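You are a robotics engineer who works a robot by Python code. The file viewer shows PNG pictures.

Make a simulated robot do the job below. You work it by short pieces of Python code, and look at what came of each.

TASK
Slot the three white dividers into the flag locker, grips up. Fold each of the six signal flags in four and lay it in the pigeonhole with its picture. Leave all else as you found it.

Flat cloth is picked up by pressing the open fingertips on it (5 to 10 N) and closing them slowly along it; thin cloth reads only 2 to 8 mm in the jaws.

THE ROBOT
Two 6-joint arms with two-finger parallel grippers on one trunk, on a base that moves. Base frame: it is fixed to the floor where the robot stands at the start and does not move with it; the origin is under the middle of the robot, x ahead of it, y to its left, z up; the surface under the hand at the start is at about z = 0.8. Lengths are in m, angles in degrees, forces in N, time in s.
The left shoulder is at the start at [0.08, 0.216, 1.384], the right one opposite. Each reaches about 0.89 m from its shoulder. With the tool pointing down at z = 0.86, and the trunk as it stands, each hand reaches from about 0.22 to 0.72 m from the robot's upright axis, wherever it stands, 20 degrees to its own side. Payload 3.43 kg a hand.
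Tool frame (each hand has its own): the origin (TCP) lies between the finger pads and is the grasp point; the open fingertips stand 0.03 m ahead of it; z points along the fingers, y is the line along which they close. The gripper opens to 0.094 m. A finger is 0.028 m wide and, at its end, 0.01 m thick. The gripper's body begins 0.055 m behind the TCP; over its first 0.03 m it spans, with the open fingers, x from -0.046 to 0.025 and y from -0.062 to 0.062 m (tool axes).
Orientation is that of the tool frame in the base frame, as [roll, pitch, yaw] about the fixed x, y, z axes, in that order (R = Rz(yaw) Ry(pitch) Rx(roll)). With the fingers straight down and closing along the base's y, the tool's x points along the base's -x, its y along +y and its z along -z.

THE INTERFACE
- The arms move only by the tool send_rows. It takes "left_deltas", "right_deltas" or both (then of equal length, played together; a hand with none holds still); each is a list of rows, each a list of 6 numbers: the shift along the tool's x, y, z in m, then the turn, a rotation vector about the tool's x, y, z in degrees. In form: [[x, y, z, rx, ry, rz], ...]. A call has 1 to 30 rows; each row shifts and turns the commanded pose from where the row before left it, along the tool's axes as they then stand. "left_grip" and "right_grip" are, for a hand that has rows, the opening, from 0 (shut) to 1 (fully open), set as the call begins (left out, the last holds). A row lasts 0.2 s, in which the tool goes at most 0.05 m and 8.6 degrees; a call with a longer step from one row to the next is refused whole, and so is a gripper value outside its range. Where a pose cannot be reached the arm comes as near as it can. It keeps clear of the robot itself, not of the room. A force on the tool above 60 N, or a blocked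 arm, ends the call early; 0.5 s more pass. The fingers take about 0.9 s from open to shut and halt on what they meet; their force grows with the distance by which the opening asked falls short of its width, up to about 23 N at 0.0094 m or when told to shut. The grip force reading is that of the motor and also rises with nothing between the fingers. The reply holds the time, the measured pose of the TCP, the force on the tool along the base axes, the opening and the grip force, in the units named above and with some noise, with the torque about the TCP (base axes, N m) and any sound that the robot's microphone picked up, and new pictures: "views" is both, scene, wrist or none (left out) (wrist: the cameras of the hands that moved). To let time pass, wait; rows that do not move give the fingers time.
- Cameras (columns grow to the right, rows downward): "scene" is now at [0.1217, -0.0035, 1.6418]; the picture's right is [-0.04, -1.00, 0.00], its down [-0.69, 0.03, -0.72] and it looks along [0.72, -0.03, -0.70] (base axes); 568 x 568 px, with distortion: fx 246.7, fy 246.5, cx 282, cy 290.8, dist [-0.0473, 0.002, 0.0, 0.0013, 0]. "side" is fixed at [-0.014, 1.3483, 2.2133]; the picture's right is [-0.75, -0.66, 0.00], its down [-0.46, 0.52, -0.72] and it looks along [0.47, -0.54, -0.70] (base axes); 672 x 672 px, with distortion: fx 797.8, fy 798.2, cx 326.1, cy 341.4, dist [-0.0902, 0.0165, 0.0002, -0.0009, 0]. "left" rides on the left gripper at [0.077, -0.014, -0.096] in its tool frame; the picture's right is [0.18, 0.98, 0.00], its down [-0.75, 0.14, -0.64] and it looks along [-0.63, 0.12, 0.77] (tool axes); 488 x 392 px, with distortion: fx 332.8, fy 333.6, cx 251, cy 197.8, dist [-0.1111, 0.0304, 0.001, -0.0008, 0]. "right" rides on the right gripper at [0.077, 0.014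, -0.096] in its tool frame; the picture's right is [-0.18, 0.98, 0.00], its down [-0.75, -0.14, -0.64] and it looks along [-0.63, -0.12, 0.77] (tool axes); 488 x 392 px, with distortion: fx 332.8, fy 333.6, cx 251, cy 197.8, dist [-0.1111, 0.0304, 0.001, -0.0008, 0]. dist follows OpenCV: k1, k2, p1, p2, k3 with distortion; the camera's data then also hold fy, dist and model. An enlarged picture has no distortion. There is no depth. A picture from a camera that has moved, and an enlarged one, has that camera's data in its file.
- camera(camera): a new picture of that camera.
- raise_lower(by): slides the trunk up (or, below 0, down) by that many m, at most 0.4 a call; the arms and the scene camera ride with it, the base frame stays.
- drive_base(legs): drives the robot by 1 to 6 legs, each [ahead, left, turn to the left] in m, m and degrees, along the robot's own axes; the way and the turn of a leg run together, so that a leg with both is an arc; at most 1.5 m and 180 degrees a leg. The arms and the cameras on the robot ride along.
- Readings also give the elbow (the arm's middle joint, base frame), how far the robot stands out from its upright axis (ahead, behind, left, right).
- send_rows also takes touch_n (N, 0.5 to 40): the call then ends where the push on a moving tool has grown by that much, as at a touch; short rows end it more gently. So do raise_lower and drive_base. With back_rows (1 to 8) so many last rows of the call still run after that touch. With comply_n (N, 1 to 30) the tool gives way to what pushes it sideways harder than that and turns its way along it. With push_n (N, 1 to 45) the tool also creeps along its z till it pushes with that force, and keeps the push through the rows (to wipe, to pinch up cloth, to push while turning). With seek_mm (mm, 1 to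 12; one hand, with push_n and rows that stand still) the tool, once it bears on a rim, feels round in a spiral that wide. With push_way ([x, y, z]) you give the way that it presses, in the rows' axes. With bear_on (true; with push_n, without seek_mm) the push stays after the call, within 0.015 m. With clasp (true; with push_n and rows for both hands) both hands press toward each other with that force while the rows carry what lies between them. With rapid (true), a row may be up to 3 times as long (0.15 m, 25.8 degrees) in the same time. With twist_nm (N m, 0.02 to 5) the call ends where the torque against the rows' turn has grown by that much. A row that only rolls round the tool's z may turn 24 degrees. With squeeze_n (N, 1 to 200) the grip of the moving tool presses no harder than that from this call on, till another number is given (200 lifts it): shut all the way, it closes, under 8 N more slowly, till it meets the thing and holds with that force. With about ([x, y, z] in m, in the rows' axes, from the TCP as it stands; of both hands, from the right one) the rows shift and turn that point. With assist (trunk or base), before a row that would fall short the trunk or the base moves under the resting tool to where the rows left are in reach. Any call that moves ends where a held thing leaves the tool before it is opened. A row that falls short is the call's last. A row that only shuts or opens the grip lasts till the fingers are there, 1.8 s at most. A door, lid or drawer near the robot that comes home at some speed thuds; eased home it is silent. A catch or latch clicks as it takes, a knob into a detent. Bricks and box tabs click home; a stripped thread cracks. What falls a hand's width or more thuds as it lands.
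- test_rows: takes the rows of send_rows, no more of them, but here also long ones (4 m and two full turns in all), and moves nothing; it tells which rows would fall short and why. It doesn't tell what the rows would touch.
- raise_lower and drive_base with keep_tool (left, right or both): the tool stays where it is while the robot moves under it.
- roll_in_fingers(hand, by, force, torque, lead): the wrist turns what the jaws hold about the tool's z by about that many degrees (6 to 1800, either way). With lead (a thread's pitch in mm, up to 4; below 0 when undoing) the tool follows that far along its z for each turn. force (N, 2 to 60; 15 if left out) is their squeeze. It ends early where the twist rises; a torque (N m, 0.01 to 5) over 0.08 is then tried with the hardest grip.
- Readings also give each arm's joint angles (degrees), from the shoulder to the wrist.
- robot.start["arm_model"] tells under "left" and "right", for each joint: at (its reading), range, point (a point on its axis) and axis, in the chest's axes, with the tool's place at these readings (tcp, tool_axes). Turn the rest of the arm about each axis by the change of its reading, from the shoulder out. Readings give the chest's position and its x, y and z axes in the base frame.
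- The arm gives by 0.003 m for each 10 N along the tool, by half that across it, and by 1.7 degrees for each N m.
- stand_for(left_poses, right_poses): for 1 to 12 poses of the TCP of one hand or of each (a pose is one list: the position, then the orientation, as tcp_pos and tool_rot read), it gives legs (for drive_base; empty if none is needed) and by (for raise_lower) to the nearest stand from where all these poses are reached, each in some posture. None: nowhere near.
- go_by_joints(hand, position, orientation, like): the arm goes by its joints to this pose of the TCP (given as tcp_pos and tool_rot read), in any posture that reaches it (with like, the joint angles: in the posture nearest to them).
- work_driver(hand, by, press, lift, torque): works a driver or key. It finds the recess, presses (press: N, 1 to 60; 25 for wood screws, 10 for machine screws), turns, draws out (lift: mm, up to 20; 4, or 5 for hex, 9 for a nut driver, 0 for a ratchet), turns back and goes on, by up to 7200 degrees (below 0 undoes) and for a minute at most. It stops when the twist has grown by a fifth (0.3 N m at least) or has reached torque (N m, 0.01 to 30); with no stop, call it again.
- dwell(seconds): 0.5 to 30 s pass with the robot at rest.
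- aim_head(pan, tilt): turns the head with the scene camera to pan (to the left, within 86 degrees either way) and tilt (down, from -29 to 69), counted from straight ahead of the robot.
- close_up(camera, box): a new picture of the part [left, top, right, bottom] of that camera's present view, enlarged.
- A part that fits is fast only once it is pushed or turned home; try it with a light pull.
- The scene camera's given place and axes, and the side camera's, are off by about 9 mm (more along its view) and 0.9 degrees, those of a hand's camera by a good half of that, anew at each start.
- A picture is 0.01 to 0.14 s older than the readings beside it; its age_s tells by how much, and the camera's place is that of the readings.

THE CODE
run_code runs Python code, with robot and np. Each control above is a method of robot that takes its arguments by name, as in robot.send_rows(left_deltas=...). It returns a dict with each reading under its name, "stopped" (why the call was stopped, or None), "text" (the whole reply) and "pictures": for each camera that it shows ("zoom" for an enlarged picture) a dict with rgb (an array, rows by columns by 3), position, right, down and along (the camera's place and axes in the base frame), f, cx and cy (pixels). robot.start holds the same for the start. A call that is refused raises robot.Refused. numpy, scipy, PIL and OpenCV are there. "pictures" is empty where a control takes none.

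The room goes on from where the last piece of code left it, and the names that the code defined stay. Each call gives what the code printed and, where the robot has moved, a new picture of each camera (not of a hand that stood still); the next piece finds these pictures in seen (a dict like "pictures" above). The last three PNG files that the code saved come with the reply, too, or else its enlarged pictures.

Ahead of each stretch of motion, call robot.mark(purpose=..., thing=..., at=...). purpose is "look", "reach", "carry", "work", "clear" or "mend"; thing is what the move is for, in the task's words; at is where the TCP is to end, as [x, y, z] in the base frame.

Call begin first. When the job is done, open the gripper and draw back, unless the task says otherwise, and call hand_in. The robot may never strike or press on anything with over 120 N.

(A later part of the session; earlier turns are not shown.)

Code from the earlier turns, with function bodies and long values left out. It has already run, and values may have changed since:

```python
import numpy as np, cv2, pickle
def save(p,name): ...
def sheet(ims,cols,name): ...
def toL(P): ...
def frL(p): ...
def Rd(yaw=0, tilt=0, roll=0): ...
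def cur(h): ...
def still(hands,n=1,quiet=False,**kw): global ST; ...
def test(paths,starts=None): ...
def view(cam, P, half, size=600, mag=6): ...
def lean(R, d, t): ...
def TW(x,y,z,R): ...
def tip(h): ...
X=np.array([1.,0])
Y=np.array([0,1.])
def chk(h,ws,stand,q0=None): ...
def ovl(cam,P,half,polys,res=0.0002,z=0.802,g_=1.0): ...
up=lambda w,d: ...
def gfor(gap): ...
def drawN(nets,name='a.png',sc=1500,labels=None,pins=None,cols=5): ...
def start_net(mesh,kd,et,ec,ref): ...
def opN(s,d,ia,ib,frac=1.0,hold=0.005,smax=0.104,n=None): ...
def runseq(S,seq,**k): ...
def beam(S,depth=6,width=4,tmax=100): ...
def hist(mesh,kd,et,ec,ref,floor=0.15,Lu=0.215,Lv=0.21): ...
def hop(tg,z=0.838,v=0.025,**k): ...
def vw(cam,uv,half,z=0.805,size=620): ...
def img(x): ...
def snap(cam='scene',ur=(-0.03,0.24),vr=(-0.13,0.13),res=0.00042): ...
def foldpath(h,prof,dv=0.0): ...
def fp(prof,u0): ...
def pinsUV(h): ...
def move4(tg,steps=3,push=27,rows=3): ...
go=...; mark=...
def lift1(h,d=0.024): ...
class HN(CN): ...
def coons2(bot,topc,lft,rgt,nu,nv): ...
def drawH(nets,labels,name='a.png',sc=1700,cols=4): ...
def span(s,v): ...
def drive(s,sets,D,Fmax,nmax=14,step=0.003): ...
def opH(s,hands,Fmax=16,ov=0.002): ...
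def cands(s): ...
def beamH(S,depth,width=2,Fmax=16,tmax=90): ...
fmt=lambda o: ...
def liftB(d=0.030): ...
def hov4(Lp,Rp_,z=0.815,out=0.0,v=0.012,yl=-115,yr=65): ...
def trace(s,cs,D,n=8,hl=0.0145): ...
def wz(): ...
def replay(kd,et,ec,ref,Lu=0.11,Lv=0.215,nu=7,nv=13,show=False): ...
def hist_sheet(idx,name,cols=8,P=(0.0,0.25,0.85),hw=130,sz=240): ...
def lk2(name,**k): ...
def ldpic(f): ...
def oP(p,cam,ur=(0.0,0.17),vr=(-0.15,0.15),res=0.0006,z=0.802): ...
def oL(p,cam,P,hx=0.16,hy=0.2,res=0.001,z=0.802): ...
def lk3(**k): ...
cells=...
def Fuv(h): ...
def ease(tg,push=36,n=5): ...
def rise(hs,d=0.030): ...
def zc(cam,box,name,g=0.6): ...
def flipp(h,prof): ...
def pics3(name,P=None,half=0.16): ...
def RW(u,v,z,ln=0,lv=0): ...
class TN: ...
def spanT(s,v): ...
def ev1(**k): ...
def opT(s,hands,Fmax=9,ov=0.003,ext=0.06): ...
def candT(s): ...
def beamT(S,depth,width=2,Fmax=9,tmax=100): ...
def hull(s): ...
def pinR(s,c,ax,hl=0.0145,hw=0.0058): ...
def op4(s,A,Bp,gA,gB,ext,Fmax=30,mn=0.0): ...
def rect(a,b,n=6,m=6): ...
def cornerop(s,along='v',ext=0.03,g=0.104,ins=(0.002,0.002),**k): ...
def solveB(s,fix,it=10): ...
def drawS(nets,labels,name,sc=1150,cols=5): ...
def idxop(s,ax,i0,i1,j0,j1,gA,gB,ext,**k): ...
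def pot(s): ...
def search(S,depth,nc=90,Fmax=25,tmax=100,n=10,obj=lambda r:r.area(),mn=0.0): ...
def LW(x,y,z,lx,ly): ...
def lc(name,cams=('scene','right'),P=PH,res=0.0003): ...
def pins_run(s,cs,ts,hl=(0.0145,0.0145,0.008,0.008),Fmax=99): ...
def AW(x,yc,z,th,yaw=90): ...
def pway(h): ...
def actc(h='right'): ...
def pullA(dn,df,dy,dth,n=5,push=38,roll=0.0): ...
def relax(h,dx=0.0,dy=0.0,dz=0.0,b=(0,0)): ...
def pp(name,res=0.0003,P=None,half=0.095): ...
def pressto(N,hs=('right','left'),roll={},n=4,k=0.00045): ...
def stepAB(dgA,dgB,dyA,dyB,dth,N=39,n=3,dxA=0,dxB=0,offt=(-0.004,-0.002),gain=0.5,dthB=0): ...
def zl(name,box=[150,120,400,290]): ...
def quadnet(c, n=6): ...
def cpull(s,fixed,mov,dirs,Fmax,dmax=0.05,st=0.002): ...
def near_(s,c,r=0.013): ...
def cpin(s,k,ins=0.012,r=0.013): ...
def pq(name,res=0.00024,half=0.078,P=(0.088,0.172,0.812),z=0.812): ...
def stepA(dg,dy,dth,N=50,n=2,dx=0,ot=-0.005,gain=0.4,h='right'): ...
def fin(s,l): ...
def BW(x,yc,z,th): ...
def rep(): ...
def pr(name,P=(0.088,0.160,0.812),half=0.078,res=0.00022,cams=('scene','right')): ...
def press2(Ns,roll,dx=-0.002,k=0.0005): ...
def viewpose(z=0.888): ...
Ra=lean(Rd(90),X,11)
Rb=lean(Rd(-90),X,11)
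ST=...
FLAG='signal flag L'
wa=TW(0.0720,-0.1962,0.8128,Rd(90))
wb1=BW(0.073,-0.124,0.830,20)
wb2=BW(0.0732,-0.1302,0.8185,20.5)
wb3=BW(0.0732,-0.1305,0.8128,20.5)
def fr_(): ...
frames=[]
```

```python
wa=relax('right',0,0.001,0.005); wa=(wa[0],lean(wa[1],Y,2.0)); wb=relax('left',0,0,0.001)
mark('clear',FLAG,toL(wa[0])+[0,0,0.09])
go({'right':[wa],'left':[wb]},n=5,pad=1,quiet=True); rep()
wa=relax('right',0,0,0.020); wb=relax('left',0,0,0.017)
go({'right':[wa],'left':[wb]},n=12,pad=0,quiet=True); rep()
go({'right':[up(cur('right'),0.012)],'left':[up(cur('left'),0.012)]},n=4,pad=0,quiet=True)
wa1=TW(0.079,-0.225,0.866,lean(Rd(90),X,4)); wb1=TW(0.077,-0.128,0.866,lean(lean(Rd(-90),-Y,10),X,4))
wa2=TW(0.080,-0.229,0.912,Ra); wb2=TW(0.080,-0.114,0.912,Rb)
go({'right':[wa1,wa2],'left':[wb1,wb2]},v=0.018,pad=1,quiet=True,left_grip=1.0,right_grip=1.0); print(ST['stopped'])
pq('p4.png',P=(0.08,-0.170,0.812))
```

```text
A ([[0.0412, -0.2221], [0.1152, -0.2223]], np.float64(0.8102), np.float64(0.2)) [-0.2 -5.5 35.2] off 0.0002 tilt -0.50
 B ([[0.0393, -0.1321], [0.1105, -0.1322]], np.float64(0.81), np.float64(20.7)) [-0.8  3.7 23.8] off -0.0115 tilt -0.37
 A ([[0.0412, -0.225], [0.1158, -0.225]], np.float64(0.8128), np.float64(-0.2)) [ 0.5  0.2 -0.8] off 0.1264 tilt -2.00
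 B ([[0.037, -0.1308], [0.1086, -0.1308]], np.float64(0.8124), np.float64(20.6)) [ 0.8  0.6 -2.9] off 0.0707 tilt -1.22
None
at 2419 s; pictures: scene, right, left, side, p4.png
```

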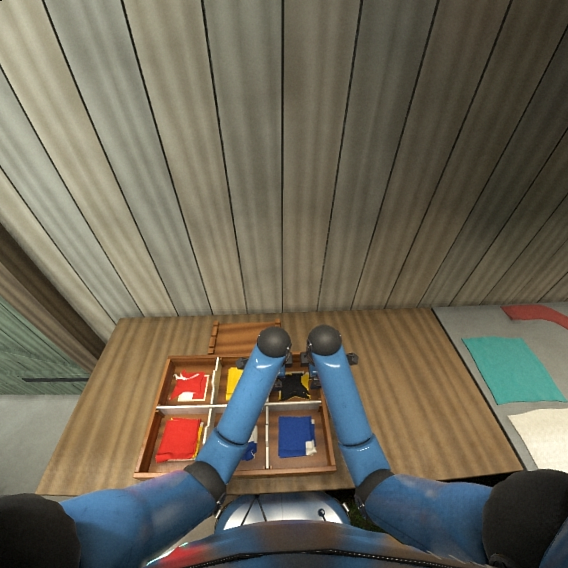

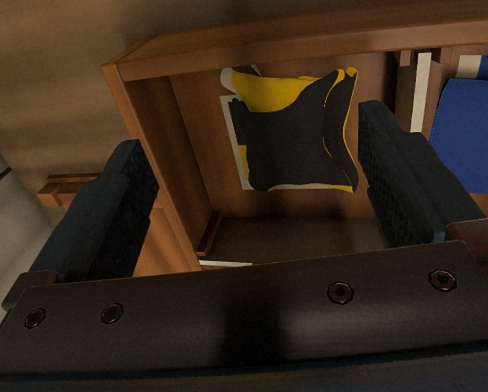

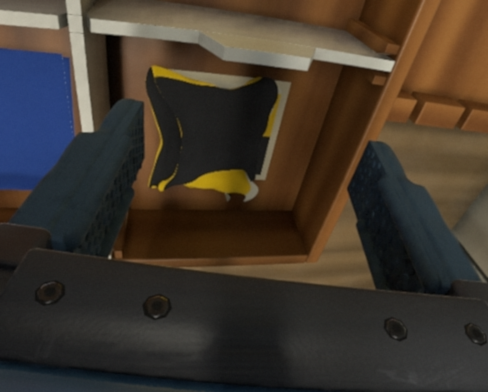

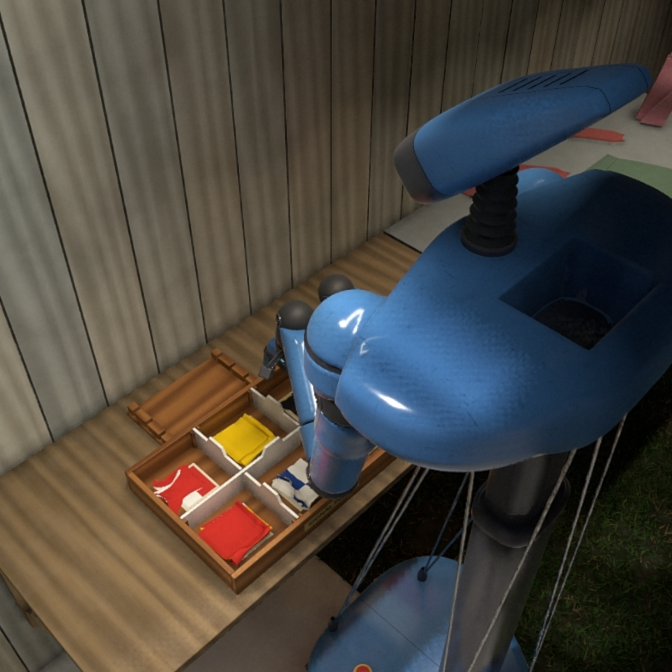

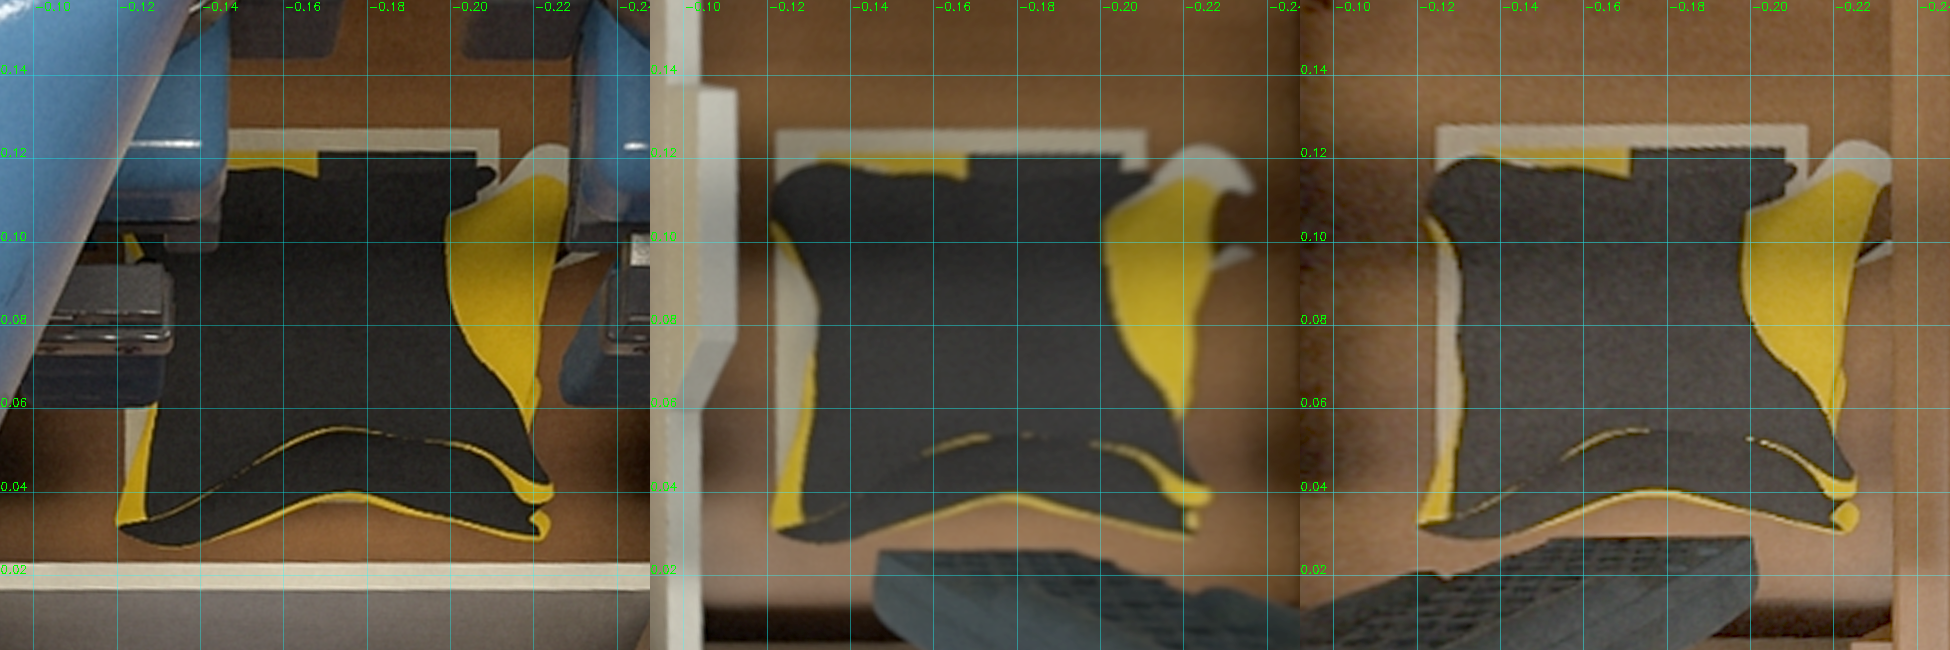

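```python
S=(-0.395,-0.12,0,1.486)
Rl=lean(Rd(-60),X,20); Rr=lean(Rd(60),X,20)
wl=TW(0.02,0.36,1.06,Rl); wr=TW(0.02,-0.50,1.06,Rr)
chk('left',[wl],S); chk('right',[wr],S)
```

```text
left [0.01  0.36  1.088] J [  46.    8.  117.   15. -110.  -99.] err 0.000 0.0 elbow [-0.26  0.16  1.13]
right [ 0.01  -0.5    1.088] J [  33.   -2.  128.   11. -109.  -88.] err 0.000 0.0 elbow [-0.29 -0.35  1.12]
at 2419 s; pictures: none, as the robot has not moved
```

```python
wl=TW(0.02,0.28,1.04,lean(Rd(-70),X,22)); wr=TW(0.02,-0.44,1.04,lean(Rd(70),X,22))
chk('left',[wl],S); chk('right',[wr],S)
mark('clear','flag locker',toL(wl[0]))
ST=robot.raise_lower(by=0.12); print(ST['stopped'],tip('left').round(3))
r=test({'left':[wl],'right':[wr]})
if 'every row' in r['text']:
    go({'left':[wl],'right':[wr]},v=0.04,pad=1,quiet=True); print(ST['stopped'],tip('left').round(3),tip('right').round(3),ST['left_finger_gap'],ST['right_finger_gap'])
ims=[]
for k,P in cells.items():
    P=np.array([P[0],P[1],0.812]); im=ovl('scene',P,0.088,[],0.00033,z=0.812,g_=0.85); cv2.putText(im,k,(440,500),0,1.2,(255,255,255),2); ims.append(im)
sheet(ims,3,'all.png')
save(cv2.resize(view('scene',frL([0.03,0,0.83]),0.36,size=1000)['rgb'],(1100,1100),interpolation=cv2.INTER_CUBIC),'fin.png')
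```

```text
left [0.009 0.28  1.068] J [  37.   -3.  125.   13. -103. -102.] err 0.000 0.0 elbow [-0.3   0.11  1.12]
right [ 0.009 -0.44   1.068] J [  23.   -9.  131.    9. -101.  -90.] err 0.000 0.0 elbow [-0.33 -0.33  1.12]
None [ 0.079 -0.114  1.031]
every row is in reach
None [0.02  0.28  1.042] [ 0.019 -0.439  1.04 ] 0.0936 0.0936
at 2424 s; pictures: scene, right, left, side, all.png, fin.png
```

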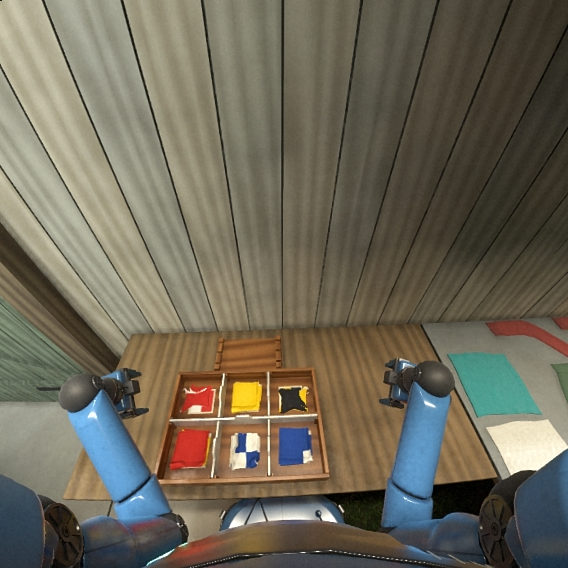

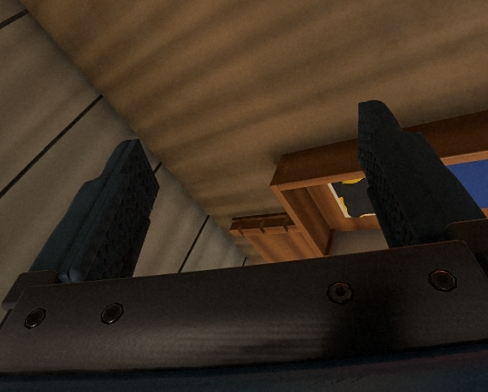

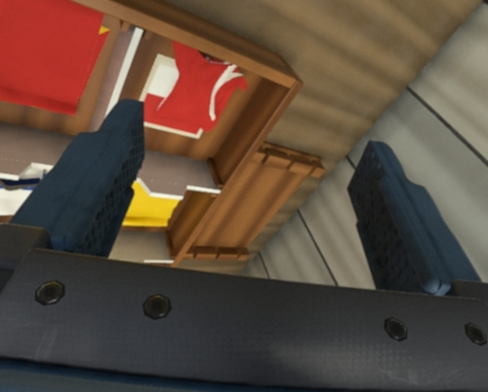

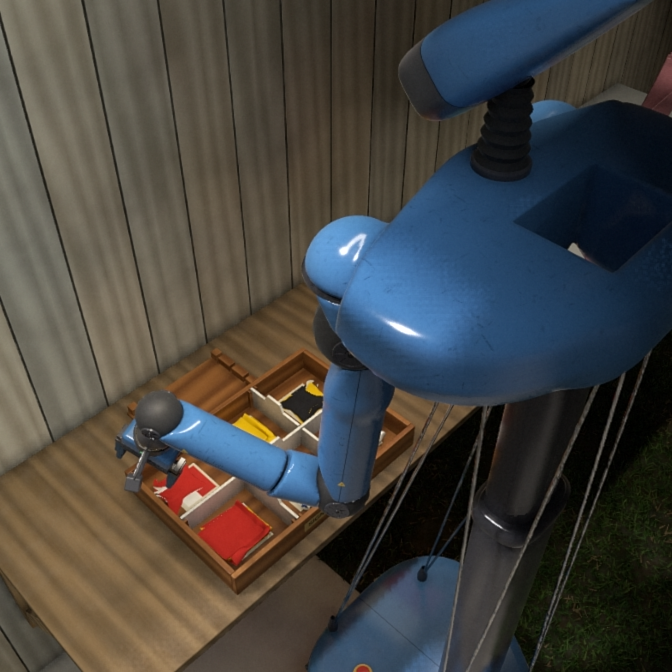

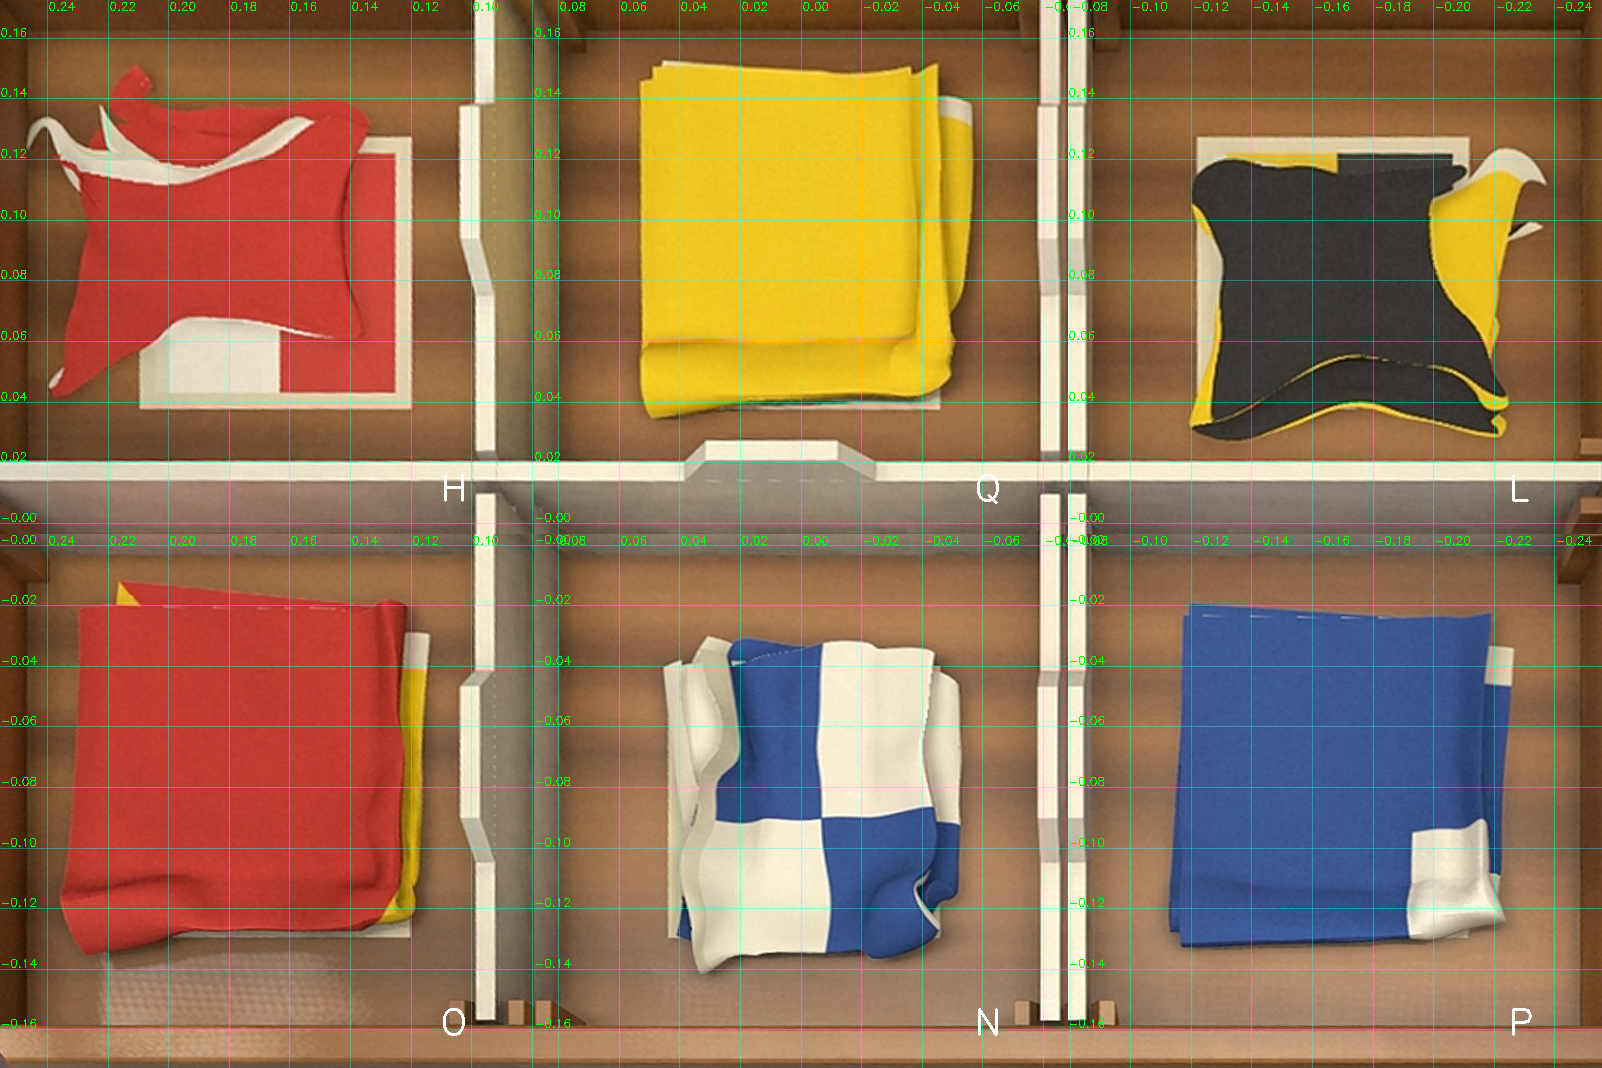

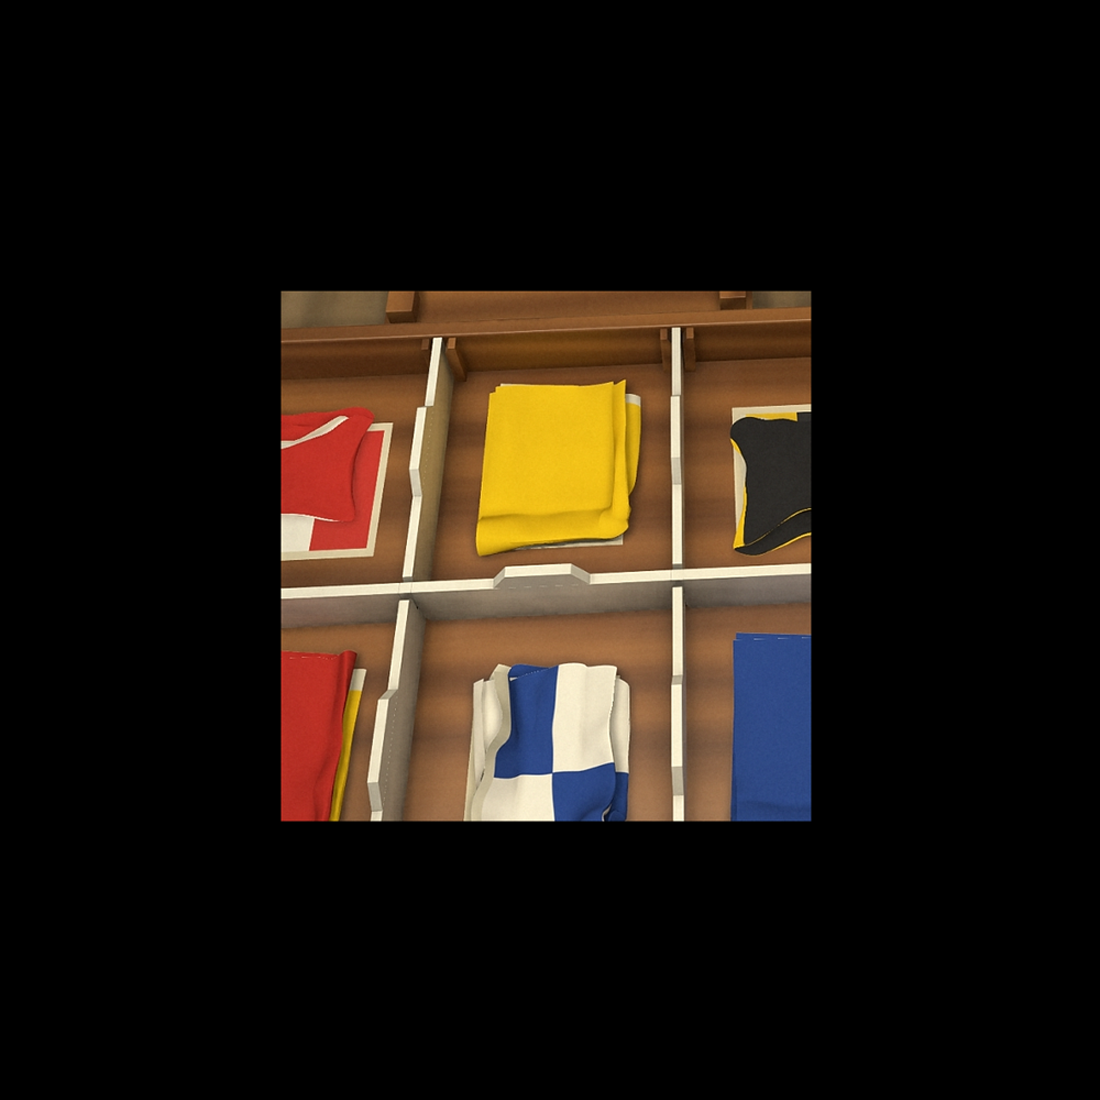

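```python
r=robot.close_up(camera='scene',box=[140,325,345,495]); save(cv2.resize(r['pictures']['zoom']['rgb'],(1230,1020),interpolation=cv2.INTER_CUBIC),'fin.png')
s0=robot.start['pictures']['side']['rgb']; s1=robot.camera(camera='side')['pictures']['side']['rgb']
save(np.hstack([s0,s1]),'cmp.png')
```

```text
at 2424 s; pictures: fin.png, cmp.png
```

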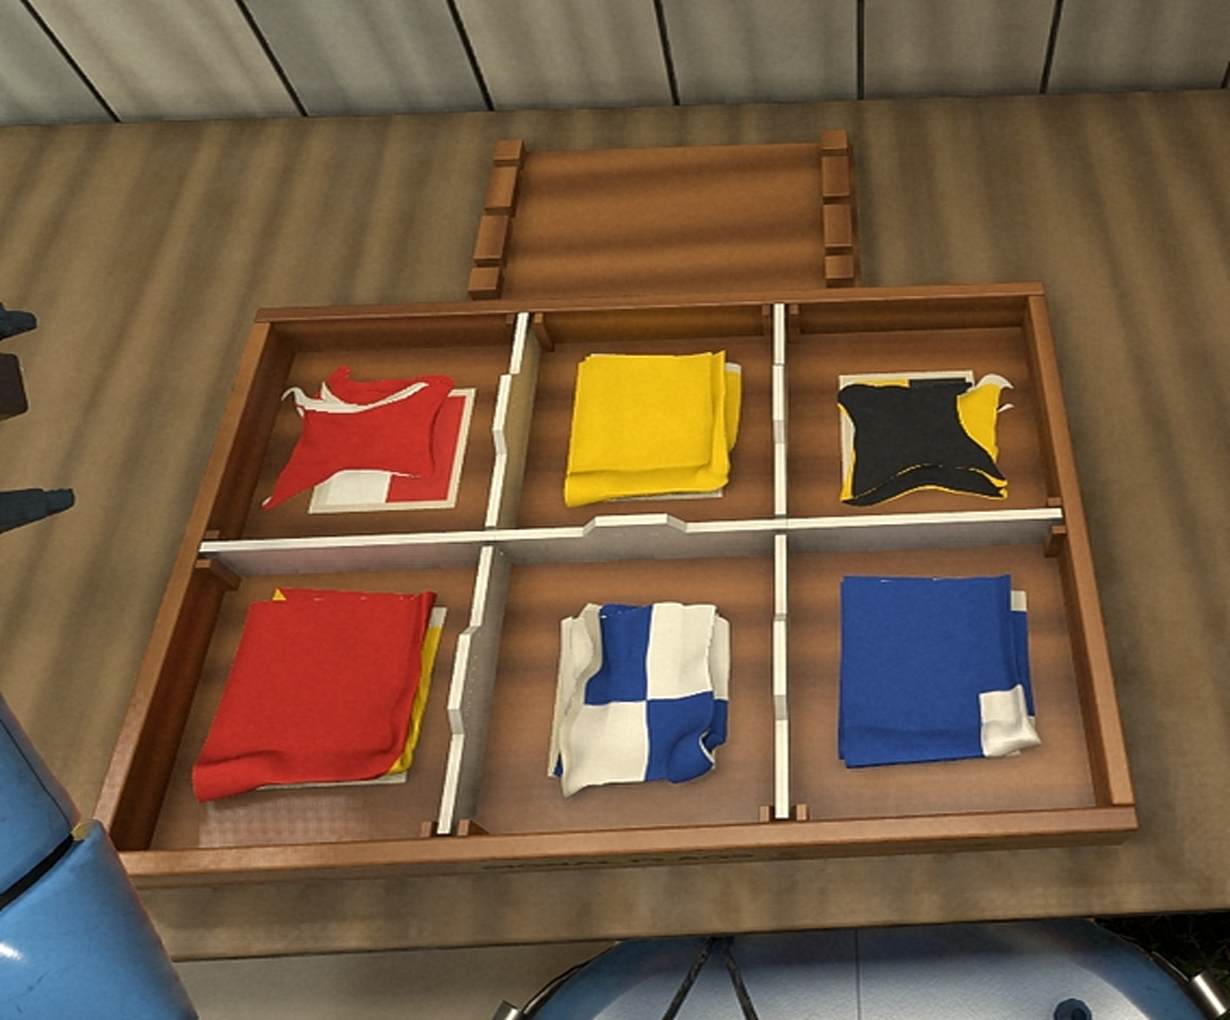

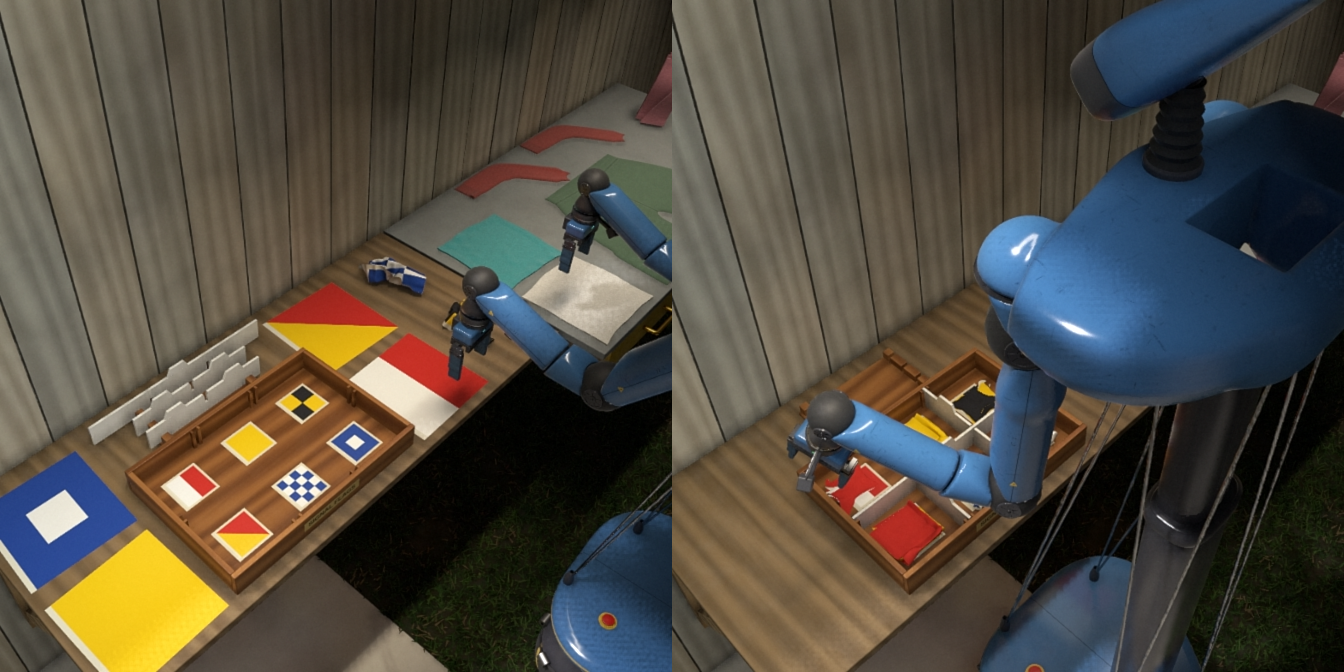

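Request:
hand_in()

```text
Handed in.
```

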